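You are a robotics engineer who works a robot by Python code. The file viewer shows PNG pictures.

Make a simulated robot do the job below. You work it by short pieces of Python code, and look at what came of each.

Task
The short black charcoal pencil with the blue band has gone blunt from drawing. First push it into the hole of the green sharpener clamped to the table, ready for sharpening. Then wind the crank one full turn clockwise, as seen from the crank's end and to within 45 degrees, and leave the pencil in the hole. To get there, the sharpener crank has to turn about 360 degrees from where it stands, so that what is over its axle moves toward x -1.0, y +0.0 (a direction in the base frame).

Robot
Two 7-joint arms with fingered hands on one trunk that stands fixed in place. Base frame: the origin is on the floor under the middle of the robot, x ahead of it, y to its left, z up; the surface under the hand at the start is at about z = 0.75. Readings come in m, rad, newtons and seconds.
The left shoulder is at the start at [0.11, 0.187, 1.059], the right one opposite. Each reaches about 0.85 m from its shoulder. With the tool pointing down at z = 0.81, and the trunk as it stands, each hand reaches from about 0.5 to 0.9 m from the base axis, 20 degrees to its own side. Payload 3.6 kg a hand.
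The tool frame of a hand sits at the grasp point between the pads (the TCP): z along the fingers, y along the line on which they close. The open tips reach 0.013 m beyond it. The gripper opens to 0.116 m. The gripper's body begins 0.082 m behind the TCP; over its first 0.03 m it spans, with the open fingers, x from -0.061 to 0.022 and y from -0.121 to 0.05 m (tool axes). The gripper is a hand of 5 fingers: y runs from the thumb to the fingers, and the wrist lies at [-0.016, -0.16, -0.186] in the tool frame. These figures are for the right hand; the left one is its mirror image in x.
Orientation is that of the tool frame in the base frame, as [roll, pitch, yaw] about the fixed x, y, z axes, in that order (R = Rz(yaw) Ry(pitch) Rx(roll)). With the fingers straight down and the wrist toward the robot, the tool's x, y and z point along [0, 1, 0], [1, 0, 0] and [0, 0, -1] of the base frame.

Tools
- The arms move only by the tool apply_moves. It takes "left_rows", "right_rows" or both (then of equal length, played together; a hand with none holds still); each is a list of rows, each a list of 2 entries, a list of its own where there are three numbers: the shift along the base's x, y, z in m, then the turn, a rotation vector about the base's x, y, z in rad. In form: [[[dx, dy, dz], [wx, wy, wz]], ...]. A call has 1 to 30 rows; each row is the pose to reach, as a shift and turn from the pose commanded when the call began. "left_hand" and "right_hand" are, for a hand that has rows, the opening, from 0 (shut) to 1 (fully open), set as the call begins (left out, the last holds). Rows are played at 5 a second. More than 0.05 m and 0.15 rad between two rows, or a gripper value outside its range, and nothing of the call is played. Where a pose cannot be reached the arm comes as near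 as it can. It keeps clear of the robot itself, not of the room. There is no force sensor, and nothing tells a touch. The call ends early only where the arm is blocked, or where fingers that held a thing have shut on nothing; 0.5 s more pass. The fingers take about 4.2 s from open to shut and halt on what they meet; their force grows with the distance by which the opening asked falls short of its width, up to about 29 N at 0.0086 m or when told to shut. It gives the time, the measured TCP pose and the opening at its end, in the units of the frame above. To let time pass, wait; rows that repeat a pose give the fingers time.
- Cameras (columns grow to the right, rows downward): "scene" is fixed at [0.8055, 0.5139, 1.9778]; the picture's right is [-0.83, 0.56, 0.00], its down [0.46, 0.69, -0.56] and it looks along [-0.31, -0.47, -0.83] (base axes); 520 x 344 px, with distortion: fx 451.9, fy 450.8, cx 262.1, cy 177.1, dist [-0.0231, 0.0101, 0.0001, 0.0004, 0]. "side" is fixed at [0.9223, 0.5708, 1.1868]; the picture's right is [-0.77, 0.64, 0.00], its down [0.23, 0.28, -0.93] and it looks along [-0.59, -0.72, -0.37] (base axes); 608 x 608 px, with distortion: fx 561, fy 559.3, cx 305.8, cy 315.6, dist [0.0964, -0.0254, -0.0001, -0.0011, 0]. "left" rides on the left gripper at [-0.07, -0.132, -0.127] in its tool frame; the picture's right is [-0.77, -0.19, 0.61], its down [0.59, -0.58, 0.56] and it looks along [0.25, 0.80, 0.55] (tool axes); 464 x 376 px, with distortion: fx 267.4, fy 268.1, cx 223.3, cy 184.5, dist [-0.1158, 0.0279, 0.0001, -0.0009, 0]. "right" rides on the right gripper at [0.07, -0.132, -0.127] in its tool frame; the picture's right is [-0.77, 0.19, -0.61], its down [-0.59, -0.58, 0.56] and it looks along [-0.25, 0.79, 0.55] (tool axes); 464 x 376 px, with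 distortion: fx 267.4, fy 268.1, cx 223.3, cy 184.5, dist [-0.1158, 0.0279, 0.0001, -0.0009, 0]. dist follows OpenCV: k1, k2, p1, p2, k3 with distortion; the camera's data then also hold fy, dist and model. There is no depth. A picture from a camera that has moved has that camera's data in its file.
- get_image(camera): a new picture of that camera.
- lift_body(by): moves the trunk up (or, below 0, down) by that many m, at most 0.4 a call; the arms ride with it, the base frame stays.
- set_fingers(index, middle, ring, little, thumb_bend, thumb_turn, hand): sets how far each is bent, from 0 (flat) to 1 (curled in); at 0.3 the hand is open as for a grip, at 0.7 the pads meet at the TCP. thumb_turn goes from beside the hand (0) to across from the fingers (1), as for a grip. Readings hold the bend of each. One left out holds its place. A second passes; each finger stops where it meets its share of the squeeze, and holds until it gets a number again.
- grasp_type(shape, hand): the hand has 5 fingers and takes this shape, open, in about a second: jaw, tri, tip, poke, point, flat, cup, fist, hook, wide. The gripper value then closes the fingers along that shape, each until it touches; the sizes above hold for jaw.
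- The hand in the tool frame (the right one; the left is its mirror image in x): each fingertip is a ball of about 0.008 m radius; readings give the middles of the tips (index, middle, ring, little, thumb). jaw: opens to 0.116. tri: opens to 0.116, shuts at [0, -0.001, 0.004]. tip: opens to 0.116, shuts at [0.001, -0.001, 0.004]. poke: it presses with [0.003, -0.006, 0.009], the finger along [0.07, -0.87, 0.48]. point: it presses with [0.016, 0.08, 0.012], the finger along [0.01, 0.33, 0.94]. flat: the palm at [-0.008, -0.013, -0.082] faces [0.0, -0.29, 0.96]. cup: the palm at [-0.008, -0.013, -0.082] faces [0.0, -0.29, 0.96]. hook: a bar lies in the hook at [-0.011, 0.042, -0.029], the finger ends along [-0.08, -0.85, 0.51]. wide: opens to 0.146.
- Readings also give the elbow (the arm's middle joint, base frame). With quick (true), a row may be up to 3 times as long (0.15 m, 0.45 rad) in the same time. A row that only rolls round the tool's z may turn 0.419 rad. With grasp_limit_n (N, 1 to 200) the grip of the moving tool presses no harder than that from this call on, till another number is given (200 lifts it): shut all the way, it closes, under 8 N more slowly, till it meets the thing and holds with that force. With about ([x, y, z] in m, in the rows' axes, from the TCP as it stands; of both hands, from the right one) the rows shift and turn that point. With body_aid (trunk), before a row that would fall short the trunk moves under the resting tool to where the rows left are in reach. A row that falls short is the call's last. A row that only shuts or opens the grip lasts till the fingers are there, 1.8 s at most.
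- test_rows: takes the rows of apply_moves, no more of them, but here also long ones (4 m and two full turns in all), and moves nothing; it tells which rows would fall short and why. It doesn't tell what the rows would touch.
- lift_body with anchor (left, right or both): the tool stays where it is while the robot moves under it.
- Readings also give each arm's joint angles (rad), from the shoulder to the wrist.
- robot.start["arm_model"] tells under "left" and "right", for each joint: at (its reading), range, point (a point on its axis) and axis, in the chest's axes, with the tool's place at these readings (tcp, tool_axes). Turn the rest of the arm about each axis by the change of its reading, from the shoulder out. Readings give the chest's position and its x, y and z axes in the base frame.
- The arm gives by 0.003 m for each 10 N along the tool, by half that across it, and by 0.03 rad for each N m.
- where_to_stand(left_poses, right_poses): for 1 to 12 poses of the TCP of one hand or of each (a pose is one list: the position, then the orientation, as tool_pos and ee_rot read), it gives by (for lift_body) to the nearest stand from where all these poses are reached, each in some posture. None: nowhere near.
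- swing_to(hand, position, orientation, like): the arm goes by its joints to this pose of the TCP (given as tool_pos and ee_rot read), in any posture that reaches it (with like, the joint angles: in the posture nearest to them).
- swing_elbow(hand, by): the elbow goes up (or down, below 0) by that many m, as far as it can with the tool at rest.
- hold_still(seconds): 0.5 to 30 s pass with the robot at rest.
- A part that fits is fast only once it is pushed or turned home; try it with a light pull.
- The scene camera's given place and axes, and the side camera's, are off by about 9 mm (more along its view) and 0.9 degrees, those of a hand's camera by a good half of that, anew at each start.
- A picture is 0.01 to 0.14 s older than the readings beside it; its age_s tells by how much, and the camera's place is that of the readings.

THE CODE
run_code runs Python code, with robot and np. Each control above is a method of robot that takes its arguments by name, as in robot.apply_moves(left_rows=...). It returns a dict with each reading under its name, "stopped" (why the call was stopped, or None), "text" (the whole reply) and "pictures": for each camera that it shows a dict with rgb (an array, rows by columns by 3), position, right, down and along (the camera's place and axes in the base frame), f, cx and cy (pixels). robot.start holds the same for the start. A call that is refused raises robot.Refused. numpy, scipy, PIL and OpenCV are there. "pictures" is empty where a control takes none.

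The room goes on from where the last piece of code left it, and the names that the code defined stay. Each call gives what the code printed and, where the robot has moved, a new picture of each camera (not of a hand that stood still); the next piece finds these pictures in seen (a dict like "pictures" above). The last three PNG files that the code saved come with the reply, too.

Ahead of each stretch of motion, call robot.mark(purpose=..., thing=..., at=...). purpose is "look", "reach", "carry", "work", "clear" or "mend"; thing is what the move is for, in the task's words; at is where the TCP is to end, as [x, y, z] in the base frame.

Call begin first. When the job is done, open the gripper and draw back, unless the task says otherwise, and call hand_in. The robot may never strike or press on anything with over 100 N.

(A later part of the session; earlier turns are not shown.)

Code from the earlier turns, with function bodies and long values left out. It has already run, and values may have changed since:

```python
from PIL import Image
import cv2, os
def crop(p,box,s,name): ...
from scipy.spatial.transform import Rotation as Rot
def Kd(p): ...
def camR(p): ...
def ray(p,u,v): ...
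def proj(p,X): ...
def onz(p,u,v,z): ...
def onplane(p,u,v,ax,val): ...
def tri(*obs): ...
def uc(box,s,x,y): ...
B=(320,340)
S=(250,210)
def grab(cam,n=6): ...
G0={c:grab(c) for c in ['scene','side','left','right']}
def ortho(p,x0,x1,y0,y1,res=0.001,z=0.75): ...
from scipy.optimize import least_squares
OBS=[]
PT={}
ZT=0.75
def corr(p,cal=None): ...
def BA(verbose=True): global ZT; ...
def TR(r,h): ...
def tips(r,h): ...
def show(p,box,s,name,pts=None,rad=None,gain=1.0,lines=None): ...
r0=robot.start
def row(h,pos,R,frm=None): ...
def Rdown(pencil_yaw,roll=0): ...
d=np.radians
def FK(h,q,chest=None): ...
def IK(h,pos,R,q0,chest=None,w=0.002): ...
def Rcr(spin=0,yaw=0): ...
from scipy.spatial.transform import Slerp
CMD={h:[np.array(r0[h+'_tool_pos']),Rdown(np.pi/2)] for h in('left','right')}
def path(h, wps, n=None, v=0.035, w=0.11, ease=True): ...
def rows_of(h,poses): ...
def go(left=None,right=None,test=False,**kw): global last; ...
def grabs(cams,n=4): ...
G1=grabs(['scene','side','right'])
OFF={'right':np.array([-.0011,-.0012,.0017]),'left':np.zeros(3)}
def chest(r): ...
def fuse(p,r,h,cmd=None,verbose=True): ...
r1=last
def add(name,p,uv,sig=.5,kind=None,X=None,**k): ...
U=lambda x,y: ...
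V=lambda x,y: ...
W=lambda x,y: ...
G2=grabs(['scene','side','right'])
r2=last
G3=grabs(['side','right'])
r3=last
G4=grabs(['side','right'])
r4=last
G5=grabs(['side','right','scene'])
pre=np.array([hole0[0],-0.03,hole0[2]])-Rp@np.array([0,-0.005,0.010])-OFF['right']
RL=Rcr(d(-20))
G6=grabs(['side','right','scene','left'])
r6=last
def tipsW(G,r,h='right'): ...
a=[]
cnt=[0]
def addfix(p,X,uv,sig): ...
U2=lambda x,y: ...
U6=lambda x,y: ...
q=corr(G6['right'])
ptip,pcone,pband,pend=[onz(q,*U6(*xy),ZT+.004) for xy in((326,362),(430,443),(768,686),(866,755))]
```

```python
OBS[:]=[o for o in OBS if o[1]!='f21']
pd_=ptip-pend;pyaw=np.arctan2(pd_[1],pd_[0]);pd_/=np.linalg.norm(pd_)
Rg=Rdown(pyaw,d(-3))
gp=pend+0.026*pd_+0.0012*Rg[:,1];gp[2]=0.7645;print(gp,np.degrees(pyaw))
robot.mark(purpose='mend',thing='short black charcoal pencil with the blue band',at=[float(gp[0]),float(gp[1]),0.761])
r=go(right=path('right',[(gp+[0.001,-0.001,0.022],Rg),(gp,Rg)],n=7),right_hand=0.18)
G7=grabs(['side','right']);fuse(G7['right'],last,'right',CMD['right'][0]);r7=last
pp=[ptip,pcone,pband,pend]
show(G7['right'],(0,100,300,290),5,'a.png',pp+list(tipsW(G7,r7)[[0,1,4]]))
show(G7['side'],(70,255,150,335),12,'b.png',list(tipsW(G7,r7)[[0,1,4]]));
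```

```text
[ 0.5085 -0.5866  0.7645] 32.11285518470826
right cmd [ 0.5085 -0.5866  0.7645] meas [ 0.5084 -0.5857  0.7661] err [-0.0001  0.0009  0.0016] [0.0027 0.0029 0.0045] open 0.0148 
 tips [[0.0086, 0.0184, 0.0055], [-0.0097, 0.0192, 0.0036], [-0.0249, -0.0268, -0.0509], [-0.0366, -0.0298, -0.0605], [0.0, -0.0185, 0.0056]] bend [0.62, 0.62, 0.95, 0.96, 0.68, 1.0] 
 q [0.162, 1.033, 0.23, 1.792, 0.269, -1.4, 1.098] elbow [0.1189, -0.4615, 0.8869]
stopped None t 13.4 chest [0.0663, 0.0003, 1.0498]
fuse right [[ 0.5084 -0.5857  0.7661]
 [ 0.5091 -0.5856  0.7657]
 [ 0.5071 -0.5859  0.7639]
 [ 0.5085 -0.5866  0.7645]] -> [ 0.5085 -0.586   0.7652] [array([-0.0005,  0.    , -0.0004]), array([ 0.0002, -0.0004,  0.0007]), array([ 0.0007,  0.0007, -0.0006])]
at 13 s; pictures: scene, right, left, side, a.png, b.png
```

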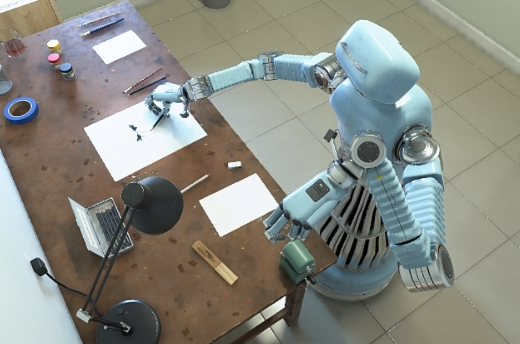

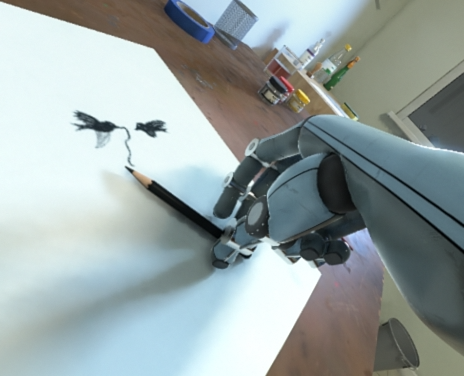

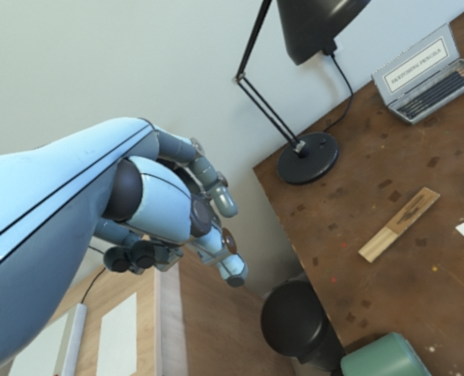

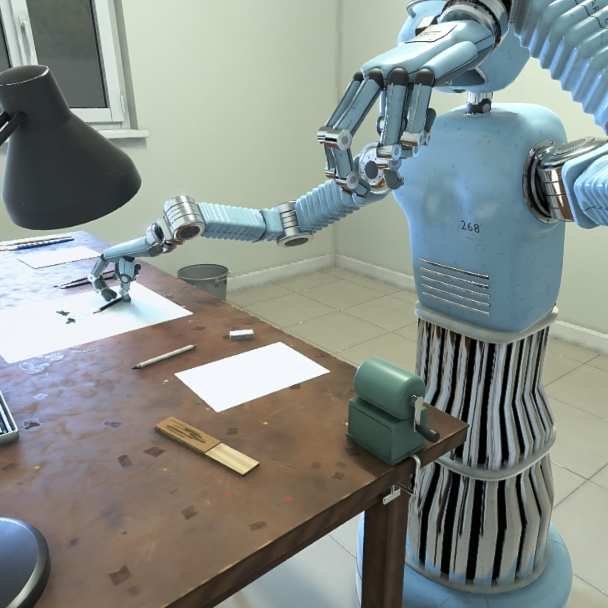

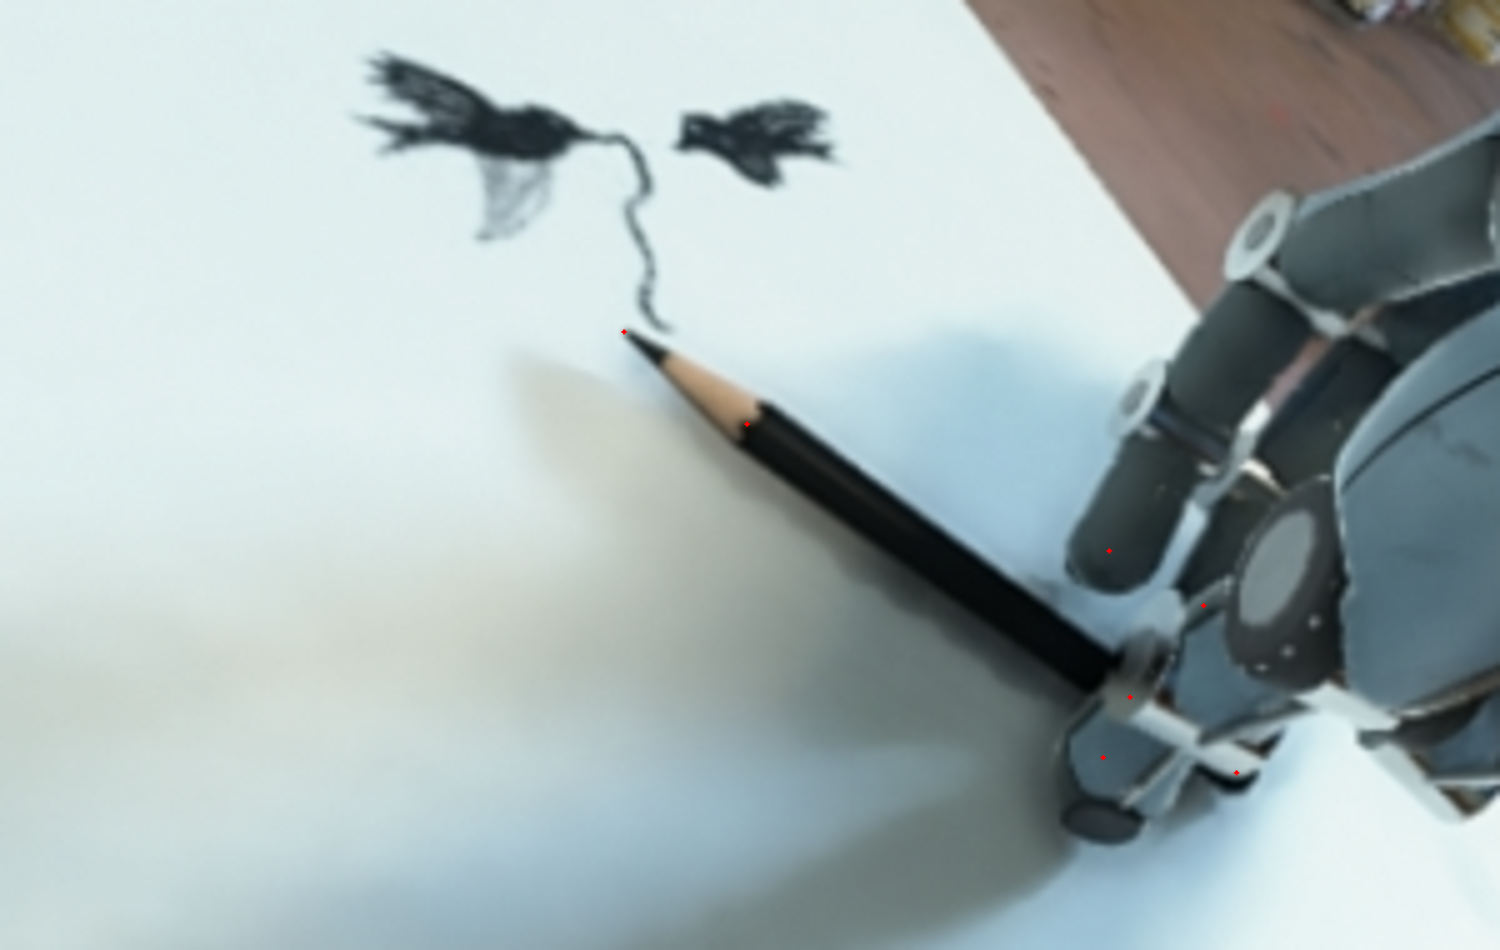

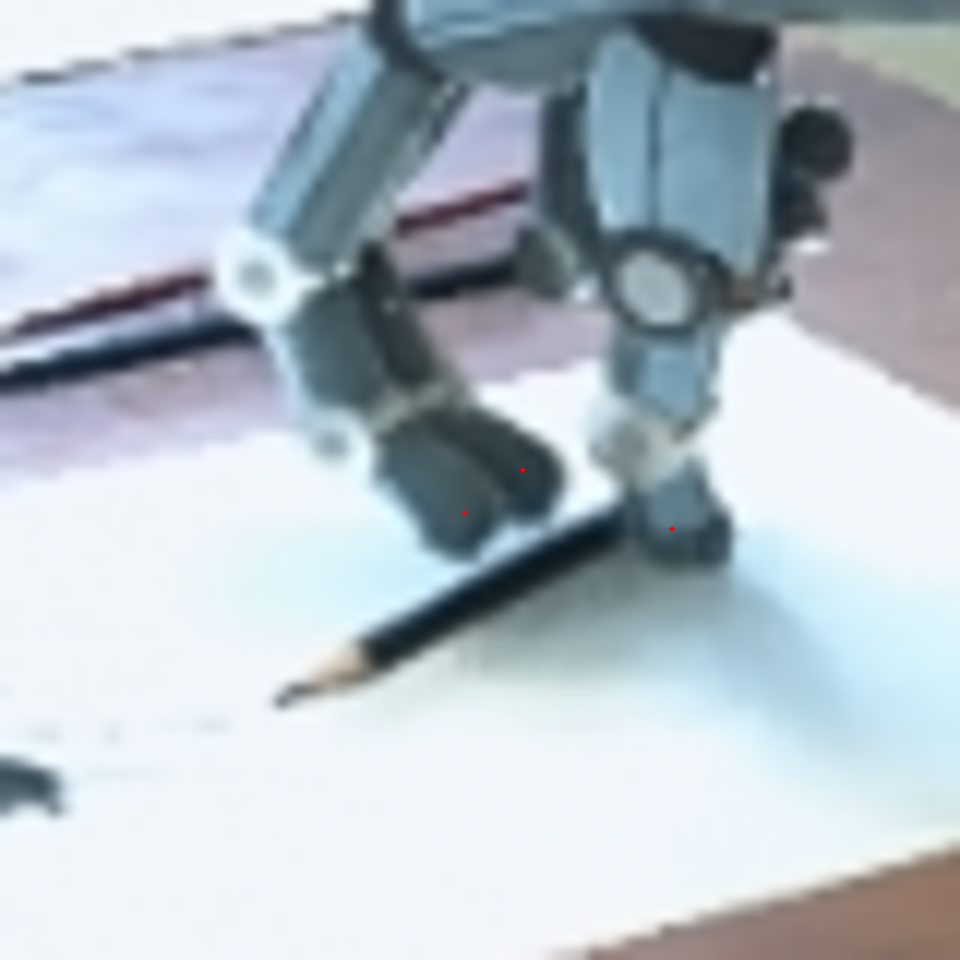

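```python
OFF['right']=np.array([0,0.0004,0.0005])
Rg=Rdown(pyaw,d(0.5))
tgt=CMD['right'][0]+[0,0,-0.0035]
r=go(right=[(tgt,Rg)]*3,right_hand=0.0,grasp_limit_n=3)
G8=grabs(['side','right'],2);fuse(G8['right'],last,'right',CMD['right'][0]);r8=last
print(tipsW(G8,r8)[[0,1,4]])
show(G8['right'],(0,100,300,290),5,'a.png',pp+list(tipsW(G8,r8)[[0,1,4]]))
show(G8['side'],(70,255,150,335),12,'b.png',list(tipsW(G8,r8)[[0,1,4]]));
```

```text
right cmd [ 0.5085 -0.5866  0.761 ] meas [ 0.5092 -0.5857  0.7643] err [0.0007 0.0009 0.0033] [-0.0004 -0.0014 -0.0025] open 0.0053 
 tips [[0.0087, 0.012, 0.0039], [-0.0101, 0.0074, 0.0041], [-0.0249, -0.0268, -0.0509], [-0.0366, -0.0298, -0.0605], [0.0004, -0.0159, 0.0053]] bend [0.67, 0.7, 0.95, 0.96, 0.67, 1.0] 
 q [0.194, 1.044, 0.237, 1.756, 0.333, -1.426, 1.066] elbow [0.1272, -0.4619, 0.8906]
stopped None t 14.6 chest [0.0662, 0.0004, 1.0498]
fuse right [[ 0.5092 -0.5857  0.7643]
 [ 0.5091 -0.587   0.7624]
 [ 0.5085 -0.5853  0.7638]
 [ 0.5085 -0.5862  0.7615]] -> [ 0.5089 -0.5861  0.7629] [array([-0.0003,  0.0002, -0.0007]), array([ 0.0001, -0.0004,  0.    ]), array([0.0004, 0.0004, 0.0013])]
[[ 0.5226 -0.5917  0.7589]
 [ 0.5042 -0.5977  0.7587]
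 [ 0.5008 -0.5724  0.7577]]
at 15 s; pictures: scene, right, side, a.png, b.png
```

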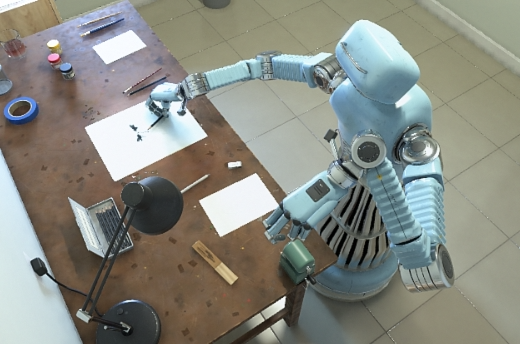

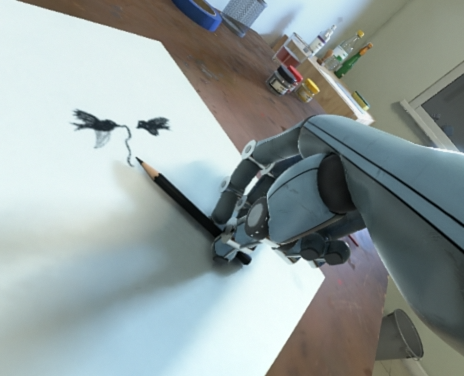

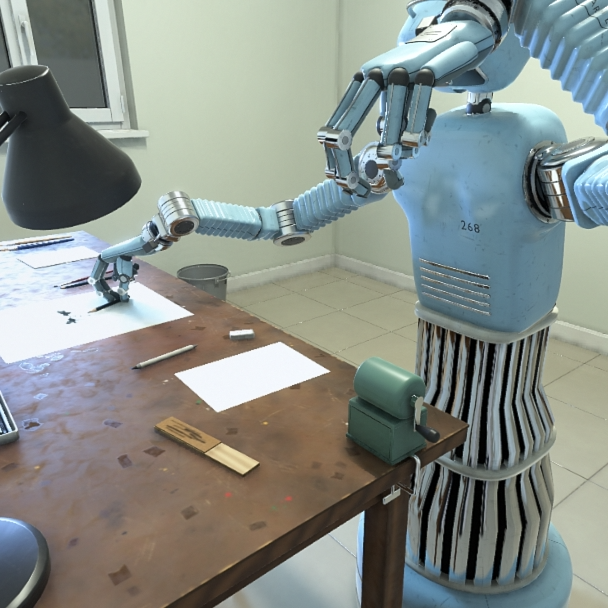

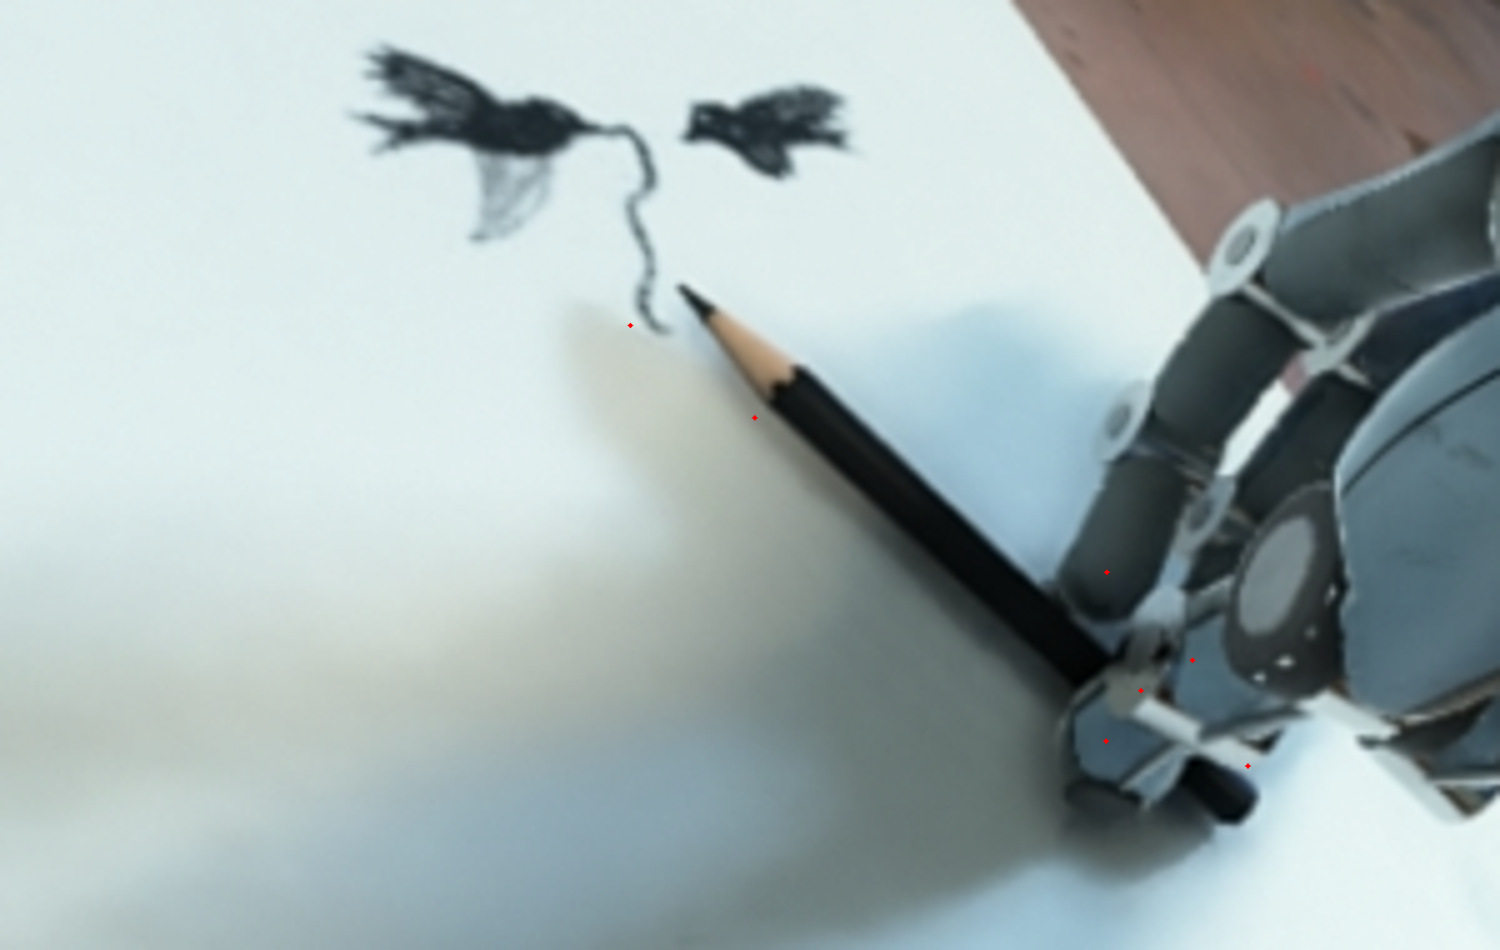

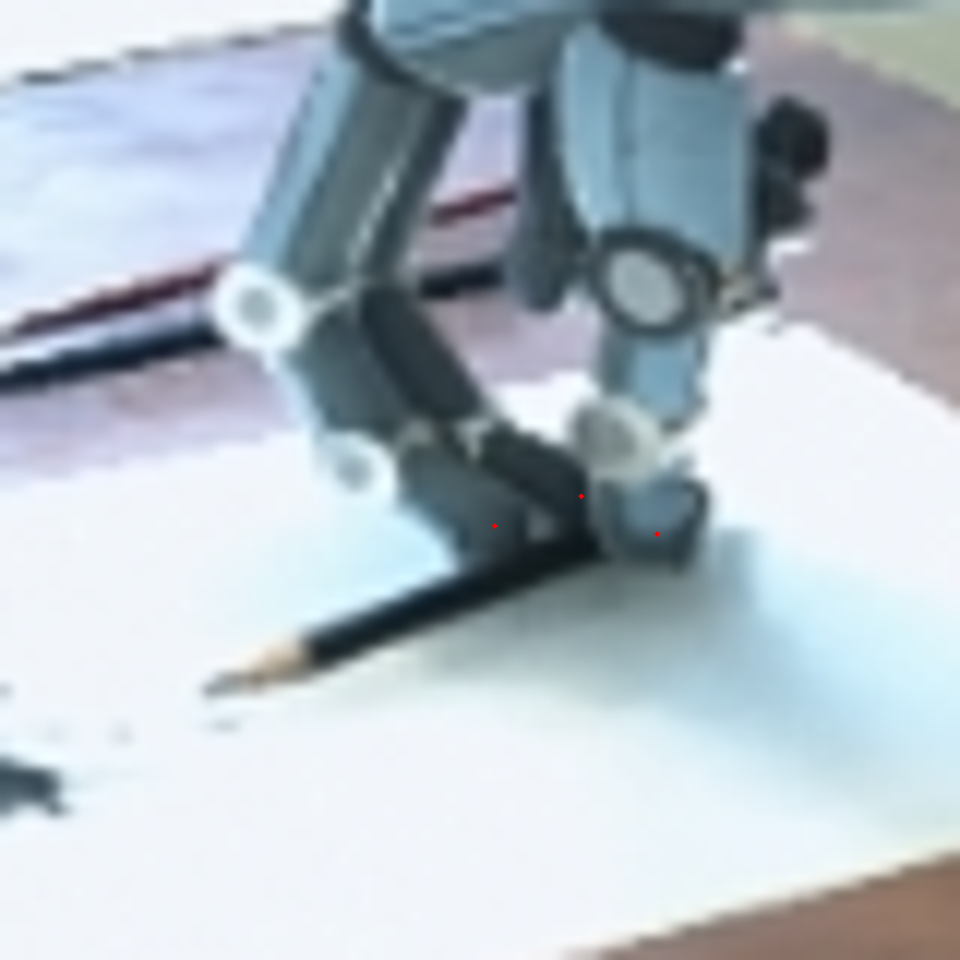

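```python
p0=CMD['right'][0]
r=go(right=[(p0+[0,0,z],Rg) for z in(.0012,.0018,.0022,.0026,.004,.009,.016)])
G9=grabs(['side','right'],2);fuse(G9['right'],last,'right',CMD['right'][0]);r9=last
print(tipsW(G9,r9)[[0,1,4]])
show(G9['right'],(0,100,300,290),5,'a.png',list(tipsW(G9,r9)[[0,1,4]]))
show(G9['side'],(70,255,150,335),12,'b.png',list(tipsW(G9,r9)[[0,1,4]]));
```

```text
right cmd [ 0.5085 -0.5866  0.777 ] meas [ 0.508  -0.5867  0.7769] err [-0.0005 -0.0001 -0.0001] [ 0.0002  0.0013 -0.0025] open 0.0007 
 tips [[0.0094, 0.0065, 0.0046], [-0.0095, 0.0072, 0.0044], [-0.0252, -0.0268, -0.0565], [-0.0365, -0.0296, -0.0659], [0.0, -0.0101, 0.0041]] bend [0.7, 0.7, 0.98, 0.99, 0.69, 1.0] 
 q [0.195, 1.061, 0.258, 1.777, 0.354, -1.457, 1.056] elbow [0.1267, -0.4668, 0.8969]
stopped None t 16.9 chest [0.0664, 0.0001, 1.0497]
fuse right [[ 0.508  -0.5867  0.7769]
 [ 0.5082 -0.5857  0.7778]
 [ 0.5067 -0.5849  0.7772]
 [ 0.5085 -0.5862  0.7775]] -> [ 0.508  -0.586   0.7774] [array([-0.0001,  0.0002, -0.0012]), array([0.0004, 0.0002, 0.0005]), array([-0.0007, -0.0008,  0.0013])]
[[ 0.5194 -0.5865  0.7727]
 [ 0.5038 -0.5971  0.7729]
 [ 0.5026 -0.5774  0.7734]]
at 17 s; pictures: scene, right, side, a.png, b.png
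```

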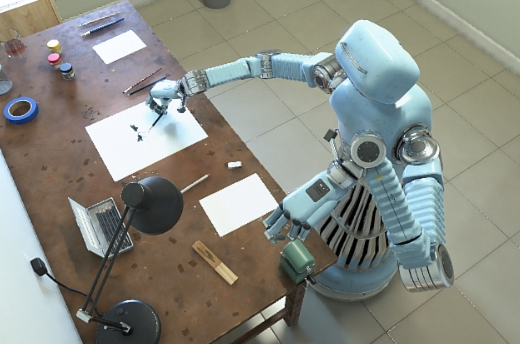

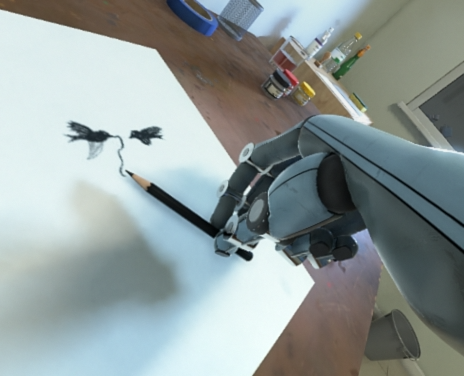

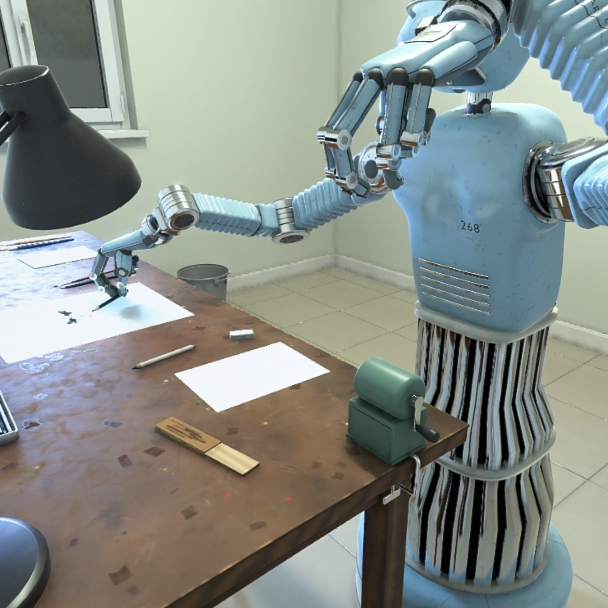

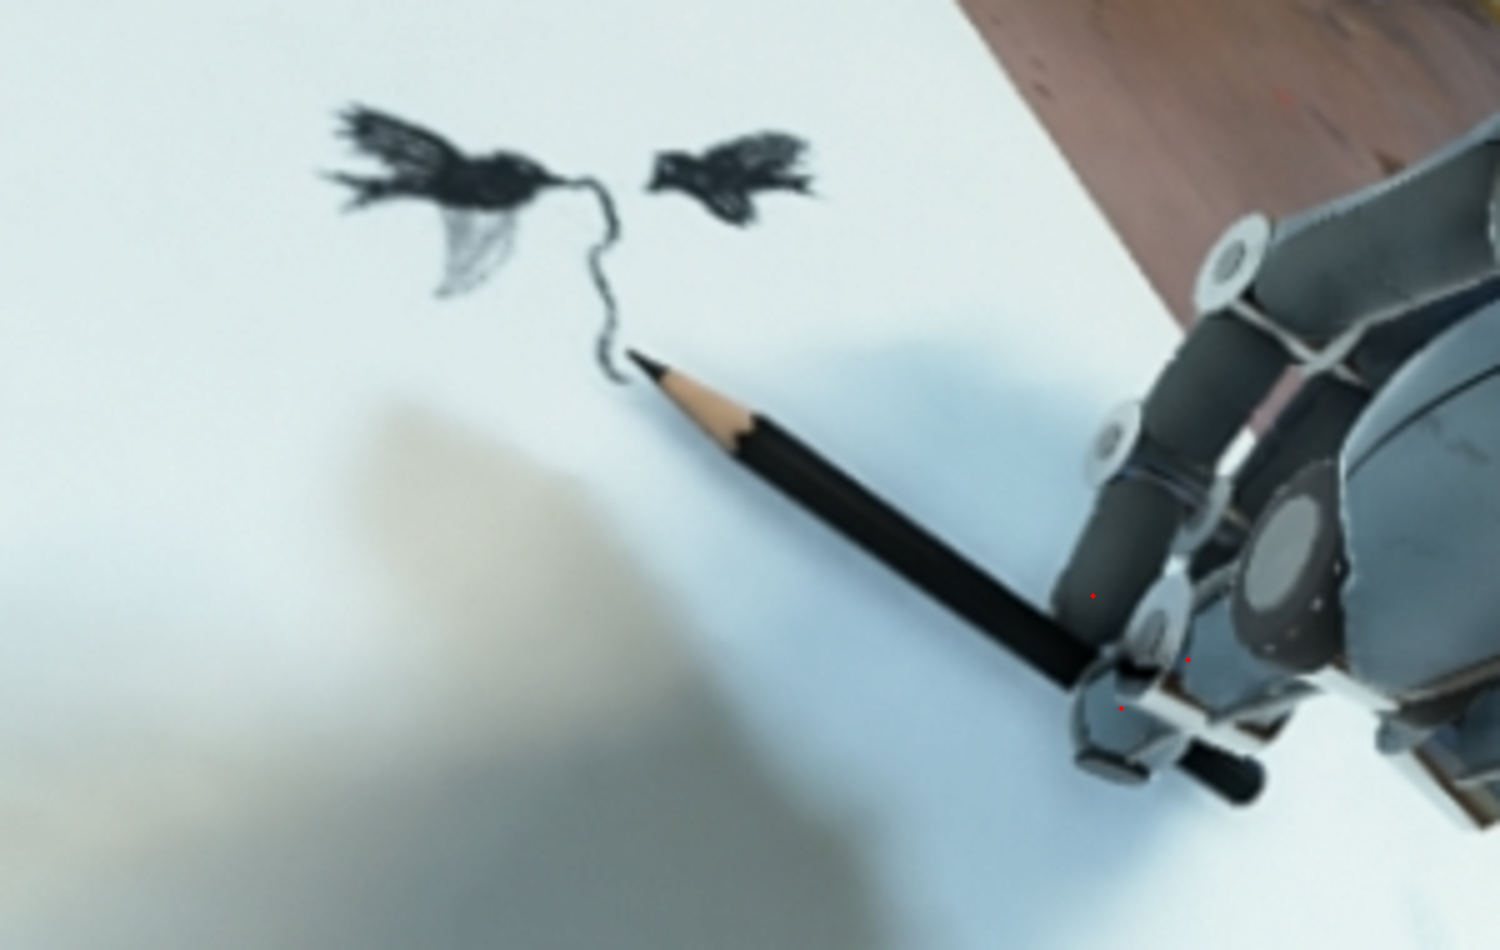

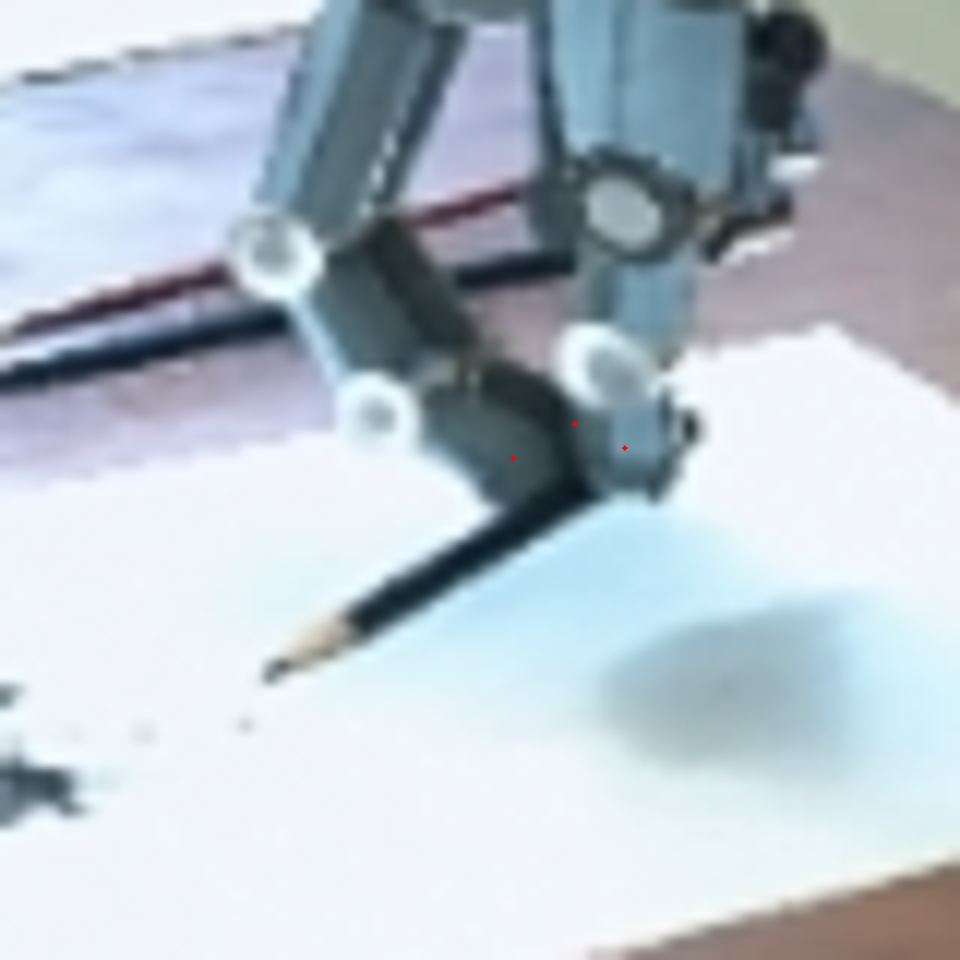

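```python
from scipy.ndimage import map_coordinates
def pline(p,a=(158,192),b=(205,226),W=14):
    g=p['rgb'].astype(float).mean(2);a=np.array(a,float);b=np.array(b,float);u=(b-a)/np.linalg.norm(b-a);n=np.array([-u[1],u[0]])
    s=np.arange(-W,W,.05);out=[]
    for t in np.linspace(0,1,25):
        c=a+t*(b-a);v=map_coordinates(g,[c[1]+s*n[1],c[0]+s*n[0]],order=1);i=v.argmin();lo=np.percentile(v,15)
        j=i
        while j>0 and v[j]<(lo+v[:40].mean())/2:j-=1
        k=i
        while k<len(s)-1 and v[k]<(lo+v[-40:].mean())/2:k+=1
        out.append((t,(s[j]+s[k])/2,s[k]-s[j]))
    o=np.array(out);c=np.polyfit(o[:,0],o[:,1],1)
    return a+n*c[1],b+n*(c[0]+c[1]),np.array([c[1],c[0]+c[1]]),np.median(o[:,2])
for n,G in(('G3',G3),('G4',G4),('G5',G5),('G7',G7),('G9',G9)): print(n,pline(G['right'])[2:])
robot.mark(purpose='carry',thing='short black charcoal pencil with the blue band',at=[float(x) for x in pre])
r=go(right=path('right',[([0.505,-0.52,0.79],Rdown(d(39),d(3)))],n=5))
G10=grabs(['side','right','scene'],2);fuse(G10['right'],last,'right',CMD['right'][0]);r10=last
print(pline(G10['right'])[2:])
show(G10['right'],(0,100,300,290),5,'a.png',list(tipsW(G10,r10)[[0,1,4]]))
show(G10['side'],(80,255,160,335),12,'b.png',list(tipsW(G10,r10)[[0,1,4]]));
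```

```text
G3 (array([-2.6623, -0.4317]), np.float64(13.900000000000198))
G4 (array([-1.7588,  1.3368]), np.float64(14.600000000000207))
G5 (array([4.9975, 2.3265]), np.float64(10.900000000000155))
G7 (array([-1.1865,  0.9985]), np.float64(14.600000000000207))
G9 (array([1.0158, 0.1882]), np.float64(10.700000000000152))
right cmd [ 0.505 -0.52   0.79 ] meas [ 0.504  -0.5209  0.7891] err [-0.001  -0.0009 -0.0009] [-0.0026  0.0004 -0.0007] open 0.0006 
 tips [[0.0094, 0.0065, 0.0046], [-0.0095, 0.0072, 0.0044], [-0.0252, -0.0268, -0.0565], [-0.0365, -0.0296, -0.0659], [0.0, -0.0101, 0.0041]] bend [0.7, 0.7, 0.98, 0.99, 0.69, 1.0] 
 q [0.182, 1.07, 0.25, 1.96, 0.433, -1.557, 1.054] elbow [0.1225, -0.4687, 0.899]
stopped None t 18.4 chest [0.0665, 0.0001, 1.0498]
fuse right [[ 0.504  -0.5209  0.7891]
 [ 0.5049 -0.521   0.7911]
 [ 0.5034 -0.5207  0.7911]
 [ 0.505  -0.5196  0.7905]] -> [ 0.5045 -0.5205  0.7903] [array([-0.0002, -0.0001, -0.0008]), array([0.0002, 0.0011, 0.0008]), array([ 0.0001, -0.002 , -0.0001])]
(array([1.2481, 0.2719]), np.float64(10.55000000000015))
at 18 s; pictures: scene, right, side, a.png, b.png
```

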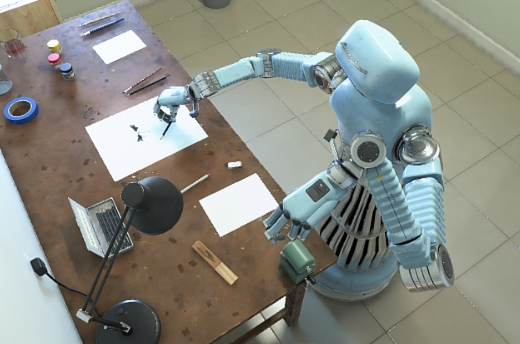

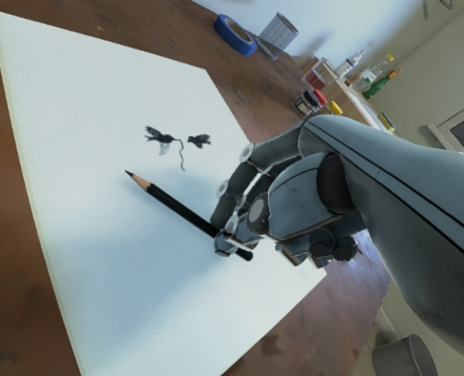

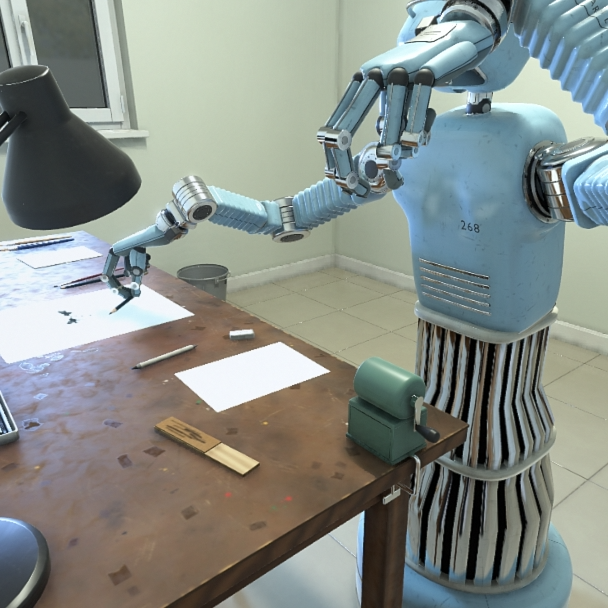

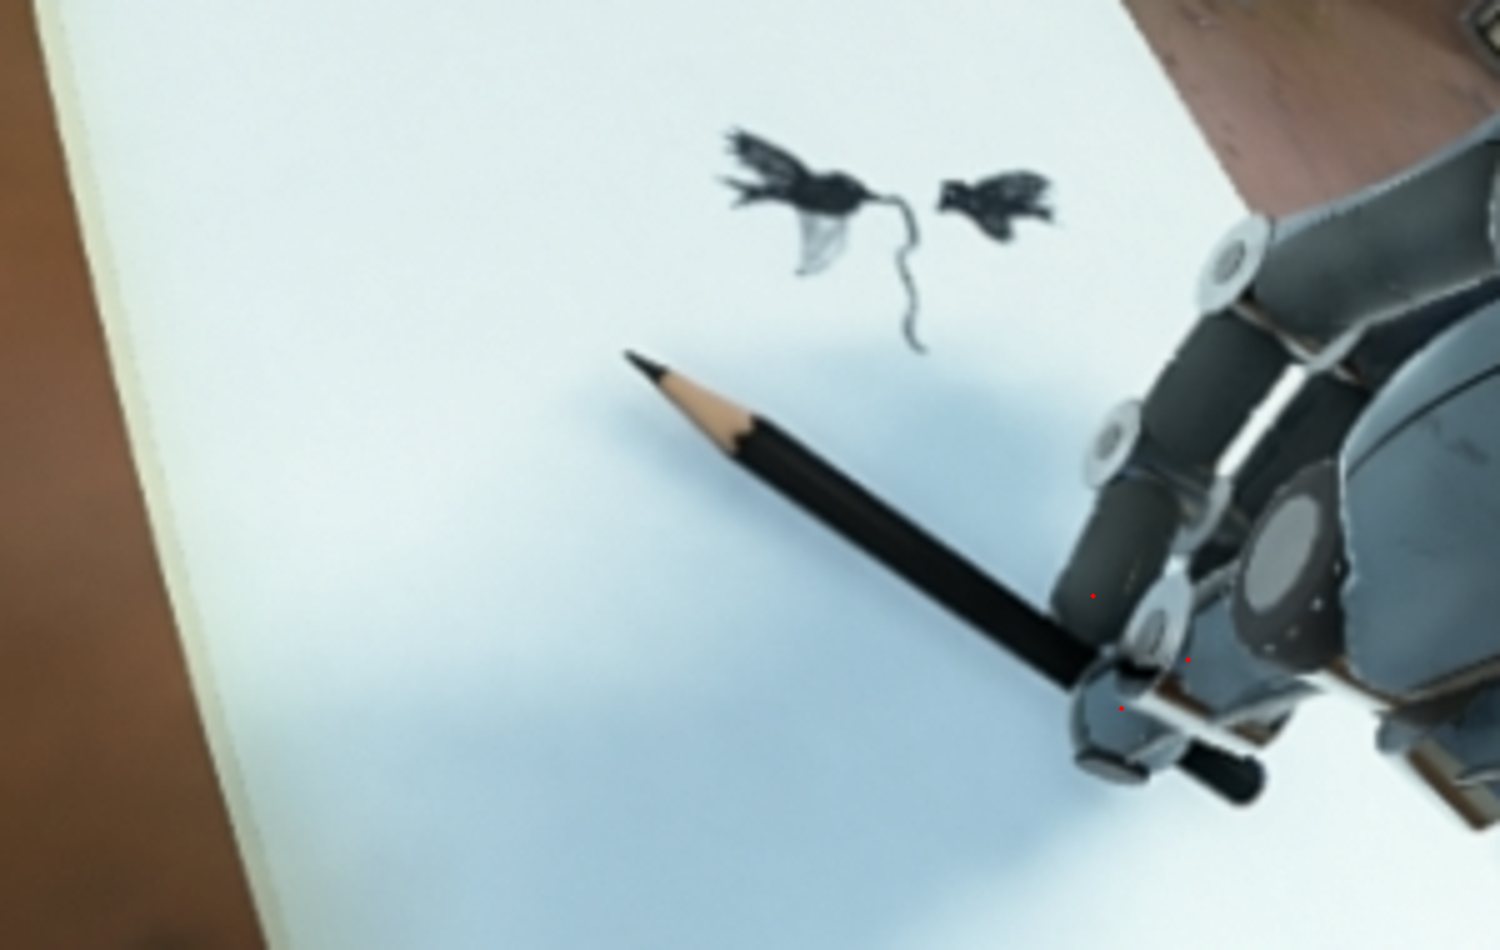

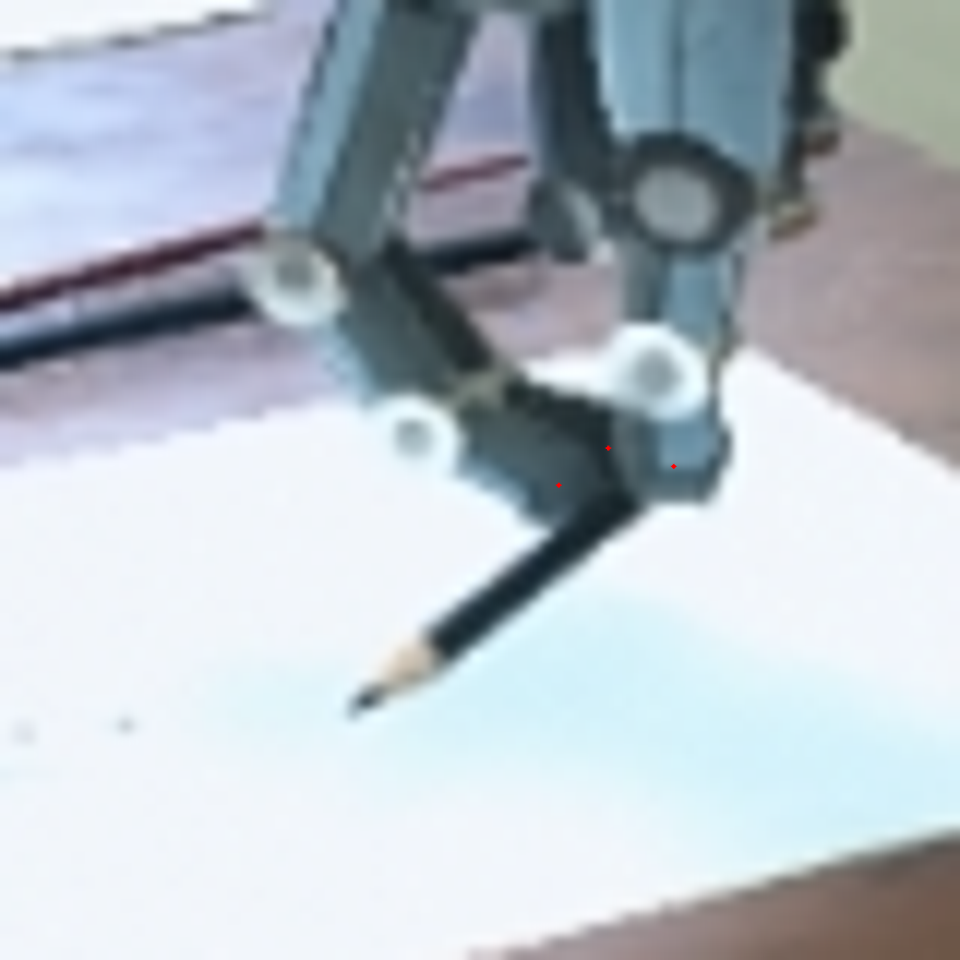

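```python
LP=0.1132
def fitpen(obs,prior=True,x0=None):
    # obs: (pic, tcp, R, s (distance from tip), uv, sigma); unknown tip (tool) and slopes
    def pt(x,s):
        u=np.array([1,x[3],x[4]]);u/=np.linalg.norm(u);return x[:3]-s*u,u
    def f(x):
        r=[]
        for p,t,R,s,uv,sg in obs: r+=list((proj(corr(p),t+R@pt(x,s)[0])[0]-uv)/sg)
        if prior: r.append((x[1]-x[0]*x[3]+0.0015)/0.001)
        return np.array(r)
    s=least_squares(f,[.087,0,.01,0,0]);print('res',s.fun.round(1),'sd',np.sqrt(np.diag(np.linalg.inv(s.jac.T@s.jac))))
    tp,u=pt(s.x,0);print('tip',tp,'dir',u,'at grip',tp-u*tp[0]/u[0]);return tp,u
t,R=G10['right']['tcp'],G10['right']['R'];V10=lambda x,y:uc((80,255),12,x,y)
tp,tu=fitpen([(G10['right'],t,R,0,U2(624,351),.4),(G10['right'],t,R,.021,U2(747,437),.5),(G10['right'],t,R,LP,U2(1243,783),.6),(G10['side'],t,R,0,V10(348,715),.8),(G10['side'],t,R,.021,V10(434,648),.8)])
def Ralign(tu,roll,axis=np.array([0,1.,0])):
    R=Rdown(d(90),roll);a=R@tu;c=np.cross(a,axis);return Rot.from_rotvec(c/np.linalg.norm(c)*np.arcsin(np.linalg.norm(c))).as_matrix()@R
BA()
sc,sd=corr(G0['scene']),corr(G0['side'])
for n,a,c in [('axle',(585,590),(597,365)),('knobend',(650,727),(695,582)),('knobroot',(585,660),(585,525))]:
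    print(n,tri((sc,*uc(S,10,*a)),(sd,*uc(B,6,*c))))
for n,c in [('base ++',(437,750)),('base +-',(157,578)),('base -+',(640,640)),('tc',(890,512))]:
    print(n,onz(sd,*uc(B,6,*c),ZT))
```

```text
res [ 0.5  0.  -0.5 -0.1 -0.1 -0.3  1.1 -0.4 -0.4  0.9 -0.5] sd [0.0002 0.001  0.001  0.0133 0.0139]
tip [0.0859 0.0028 0.0166] dir [0.996  0.0563 0.0688] at grip [ 0.     -0.002   0.0107]
scene [-0.0011  0.0084 -0.0098 -0.0097 -0.0014 -0.0068] [0.0044 0.0048 0.0039 0.0033 0.0031 0.0027]
side [-0.0022  0.0028 -0.0075 -0.0084 -0.0066  0.0003] [0.0013 0.0011 0.0024 0.0013 0.0014 0.0019]
left [ 0.0009 -0.0007 -0.0023  0.0025  0.0046 -0.0054] [0.0013 0.0011 0.0018 0.0029 0.0034 0.0022]
right [-0.0028  0.0035 -0.0053 -0.0037 -0.0065 -0.0051] [0.0007 0.0006 0.0008 0.0017 0.0019 0.0014]
ZT 0.7510575969809937 0.0007402702267387408 rms 0.44864738565971557
axle (array([0.4476, 0.2013, 0.8348]), [0.0014, 0.0014])
knobend (array([0.446 , 0.2308, 0.7977]), [0.0008, 0.0008])
knobroot (array([0.4501, 0.2061, 0.8001]), [0.0009, 0.0009])
base ++ [0.4781 0.1936 0.7511]
base +- [0.4807 0.112  0.7511]
base -+ [0.4153 0.1951 0.7511]
tc [0.3312 0.1988 0.7511]
at 18 s; pictures: none, as the robot has not moved
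```

```python
OFF['right']=np.array([-0.0002,0,0.0004])
Rp=Ralign(tu,d(38))
pre=np.array([0.4475,0.060,0.834])-Rp@tp-OFF['right'];print(pre)
N=24
pr_=path('right',[([0.505,-0.40,0.83],Rdown(d(54),d(14))),([0.49,-0.19,0.84],Rdown(d(78),d(32))),(pre,Rp)],n=N)
sl=Slerp([0,1],Rot.from_matrix(np.array([CMD['left'][1],RL])))
pl_=path('left',[([0.50,0.275,0.98],sl(0.5).as_matrix()),([0.448,0.27,0.80],RL)],n=N)
a=robot.test_rows(left_rows=rows_of('left',pl_),right_rows=rows_of('right',pr_))['text'];print(a)
b=robot.test_rows(right_rows=rows_of('right',pr_+[(pre+[0,y,0],Rp) for y in(.03,.06,.09,.12)]))['text'];print(b)
if a.startswith('every') and b.startswith('every'):
    robot.mark(purpose='carry',thing='short black charcoal pencil with the blue band',at=[float(x) for x in pre])
    r=go(left=pl_,right=pr_)
    G11=grabs(['side','right','scene','left'],3);r11=last
    fuse(G11['right'],last,'right',CMD['right'][0]);fuse(G11['left'],last,'left',CMD['left'][0])
    print(pline(G11['right'])[2:])
```

```text
[ 0.4558 -0.0268  0.8407]
every row is in reach
left fingertips at the last pose, as now bent (base frame): [[0.476, 0.266, 0.801], [0.469, 0.265, 0.783], [0.414, 0.321, 0.787], [0.408, 0.33, 0.777], [0.422, 0.266, 0.811]]
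right fingertips at the last pose, as now bent (base frame): [[0.457, -0.017, 0.833], [0.458, -0.035, 0.831], [0.469, -0.057, 0.899], [0.473, -0.069, 0.906], [0.445, -0.027, 0.843]]
every row is in reach
right fingertips at the last pose, as now bent (base frame): [[0.457, 0.103, 0.833], [0.458, 0.085, 0.831], [0.469, 0.063, 0.899], [0.473, 0.051, 0.906], [0.445, 0.093, 0.843]]
left cmd [0.448 0.27  0.8  ] meas [0.4469 0.2706 0.8012] err [-0.0011  0.0006  0.0012] [ 0.0004 -0.0033  0.0017] open 0.0376 
 tips [[-0.0087, 0.0269, 0.0043], [0.0092, 0.0272, 0.0053], [0.0248, -0.0275, -0.0517], [0.0361, -0.0288, -0.0596], [0.001, -0.0272, 0.0037]] bend [0.57, 0.57, 0.95, 0.96, 0.57, 1.0] 
 q [-0.016, 0.393, 0.642, 1.918, 1.679, -1.318, 0.679] elbow [0.042, 0.3268, 0.7675]
right cmd [ 0.4558 -0.0268  0.8407] meas [ 0.4553 -0.0295  0.8415] err [-0.0005 -0.0027  0.0008] [ 0.0021  0.0005 -0.0017] open 0.0006 
 tips [[0.0094, 0.0065, 0.0046], [-0.0095, 0.0072, 0.0044], [-0.0252, -0.0268, -0.0565], [-0.0365, -0.0296, -0.0659], [0.0, -0.0101, 0.0041]] bend [0.7, 0.7, 0.98, 0.99, 0.69, 1.0] 
 q [1.386, 0.86, -0.88, 2.07, 1.351, -1.73, 1.419] elbow [0.3776, -0.3388, 1.0079]
stopped None t 23.7 chest [0.0663, 0.0004, 1.0501]
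fuse right [[ 0.4553 -0.0295  0.8415]
 [ 0.4553 -0.0274  0.8417]
 [ 0.454  -0.0268  0.841 ]
 [ 0.4556 -0.0268  0.8411]] -> [ 0.4552 -0.0277  0.8414] [array([ 0.0007, -0.0003,  0.0003]), array([-0.0004,  0.0006, -0.0002]), array([-0.0005, -0.0007, -0.0003])]
fuse left [[0.4469 0.2706 0.8012]
 [0.4474 0.2716 0.8017]
 [0.4454 0.2718 0.801 ]
 [0.448  0.27   0.8   ]] -> [0.4471 0.2709 0.801 ] [array([ 0.0002, -0.0008, -0.0005]), array([0.    , 0.001 , 0.0011]), array([-0.0004, -0.0006, -0.0013])]
(array([-1.2641, -2.5859]), np.float64(4.95000000000007))
at 24 s; pictures: scene, right, left, side
```

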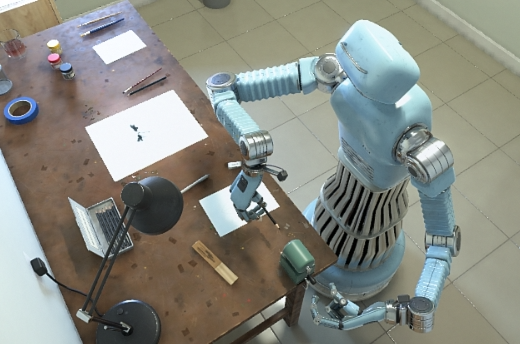

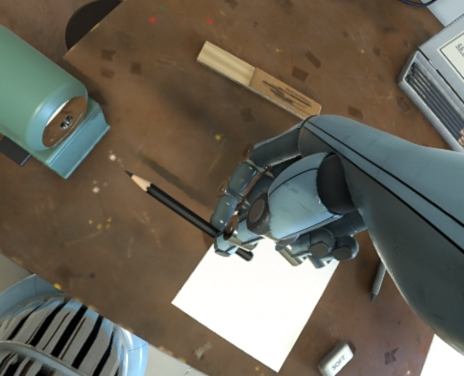

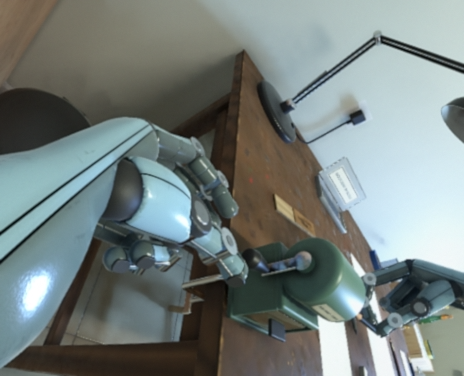

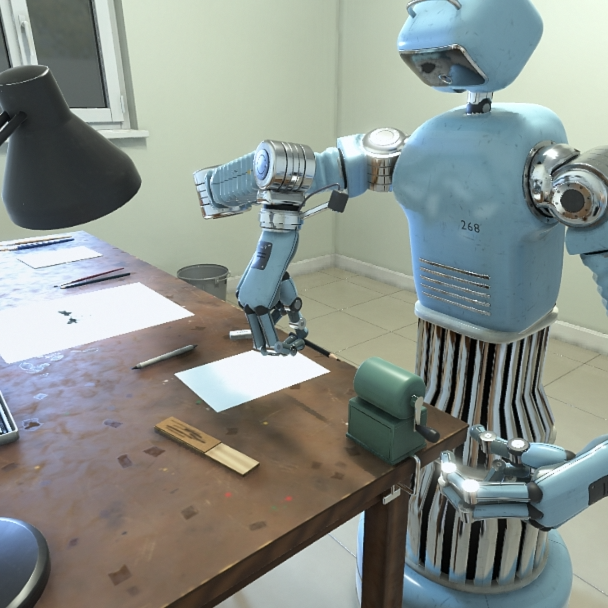

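```python
t,R=G11['right']['tcp'],G11['right']['R']
pw=lambda s:t+R@(tp-s*tu)
show(G11['right'],(0,60,170,210),8,'a.png',[pw(0),pw(.021)],gain=1.2)
show(G11['side'],(265,315,445,475),7,'b.png',[pw(0),pw(.021)],gain=1.2)
show(G11['scene'],(240,190,330,295),11,'c.png',[pw(0),pw(.021)],gain=1.2);
```

```text
at 24 s; pictures: a.png, b.png, c.png
```

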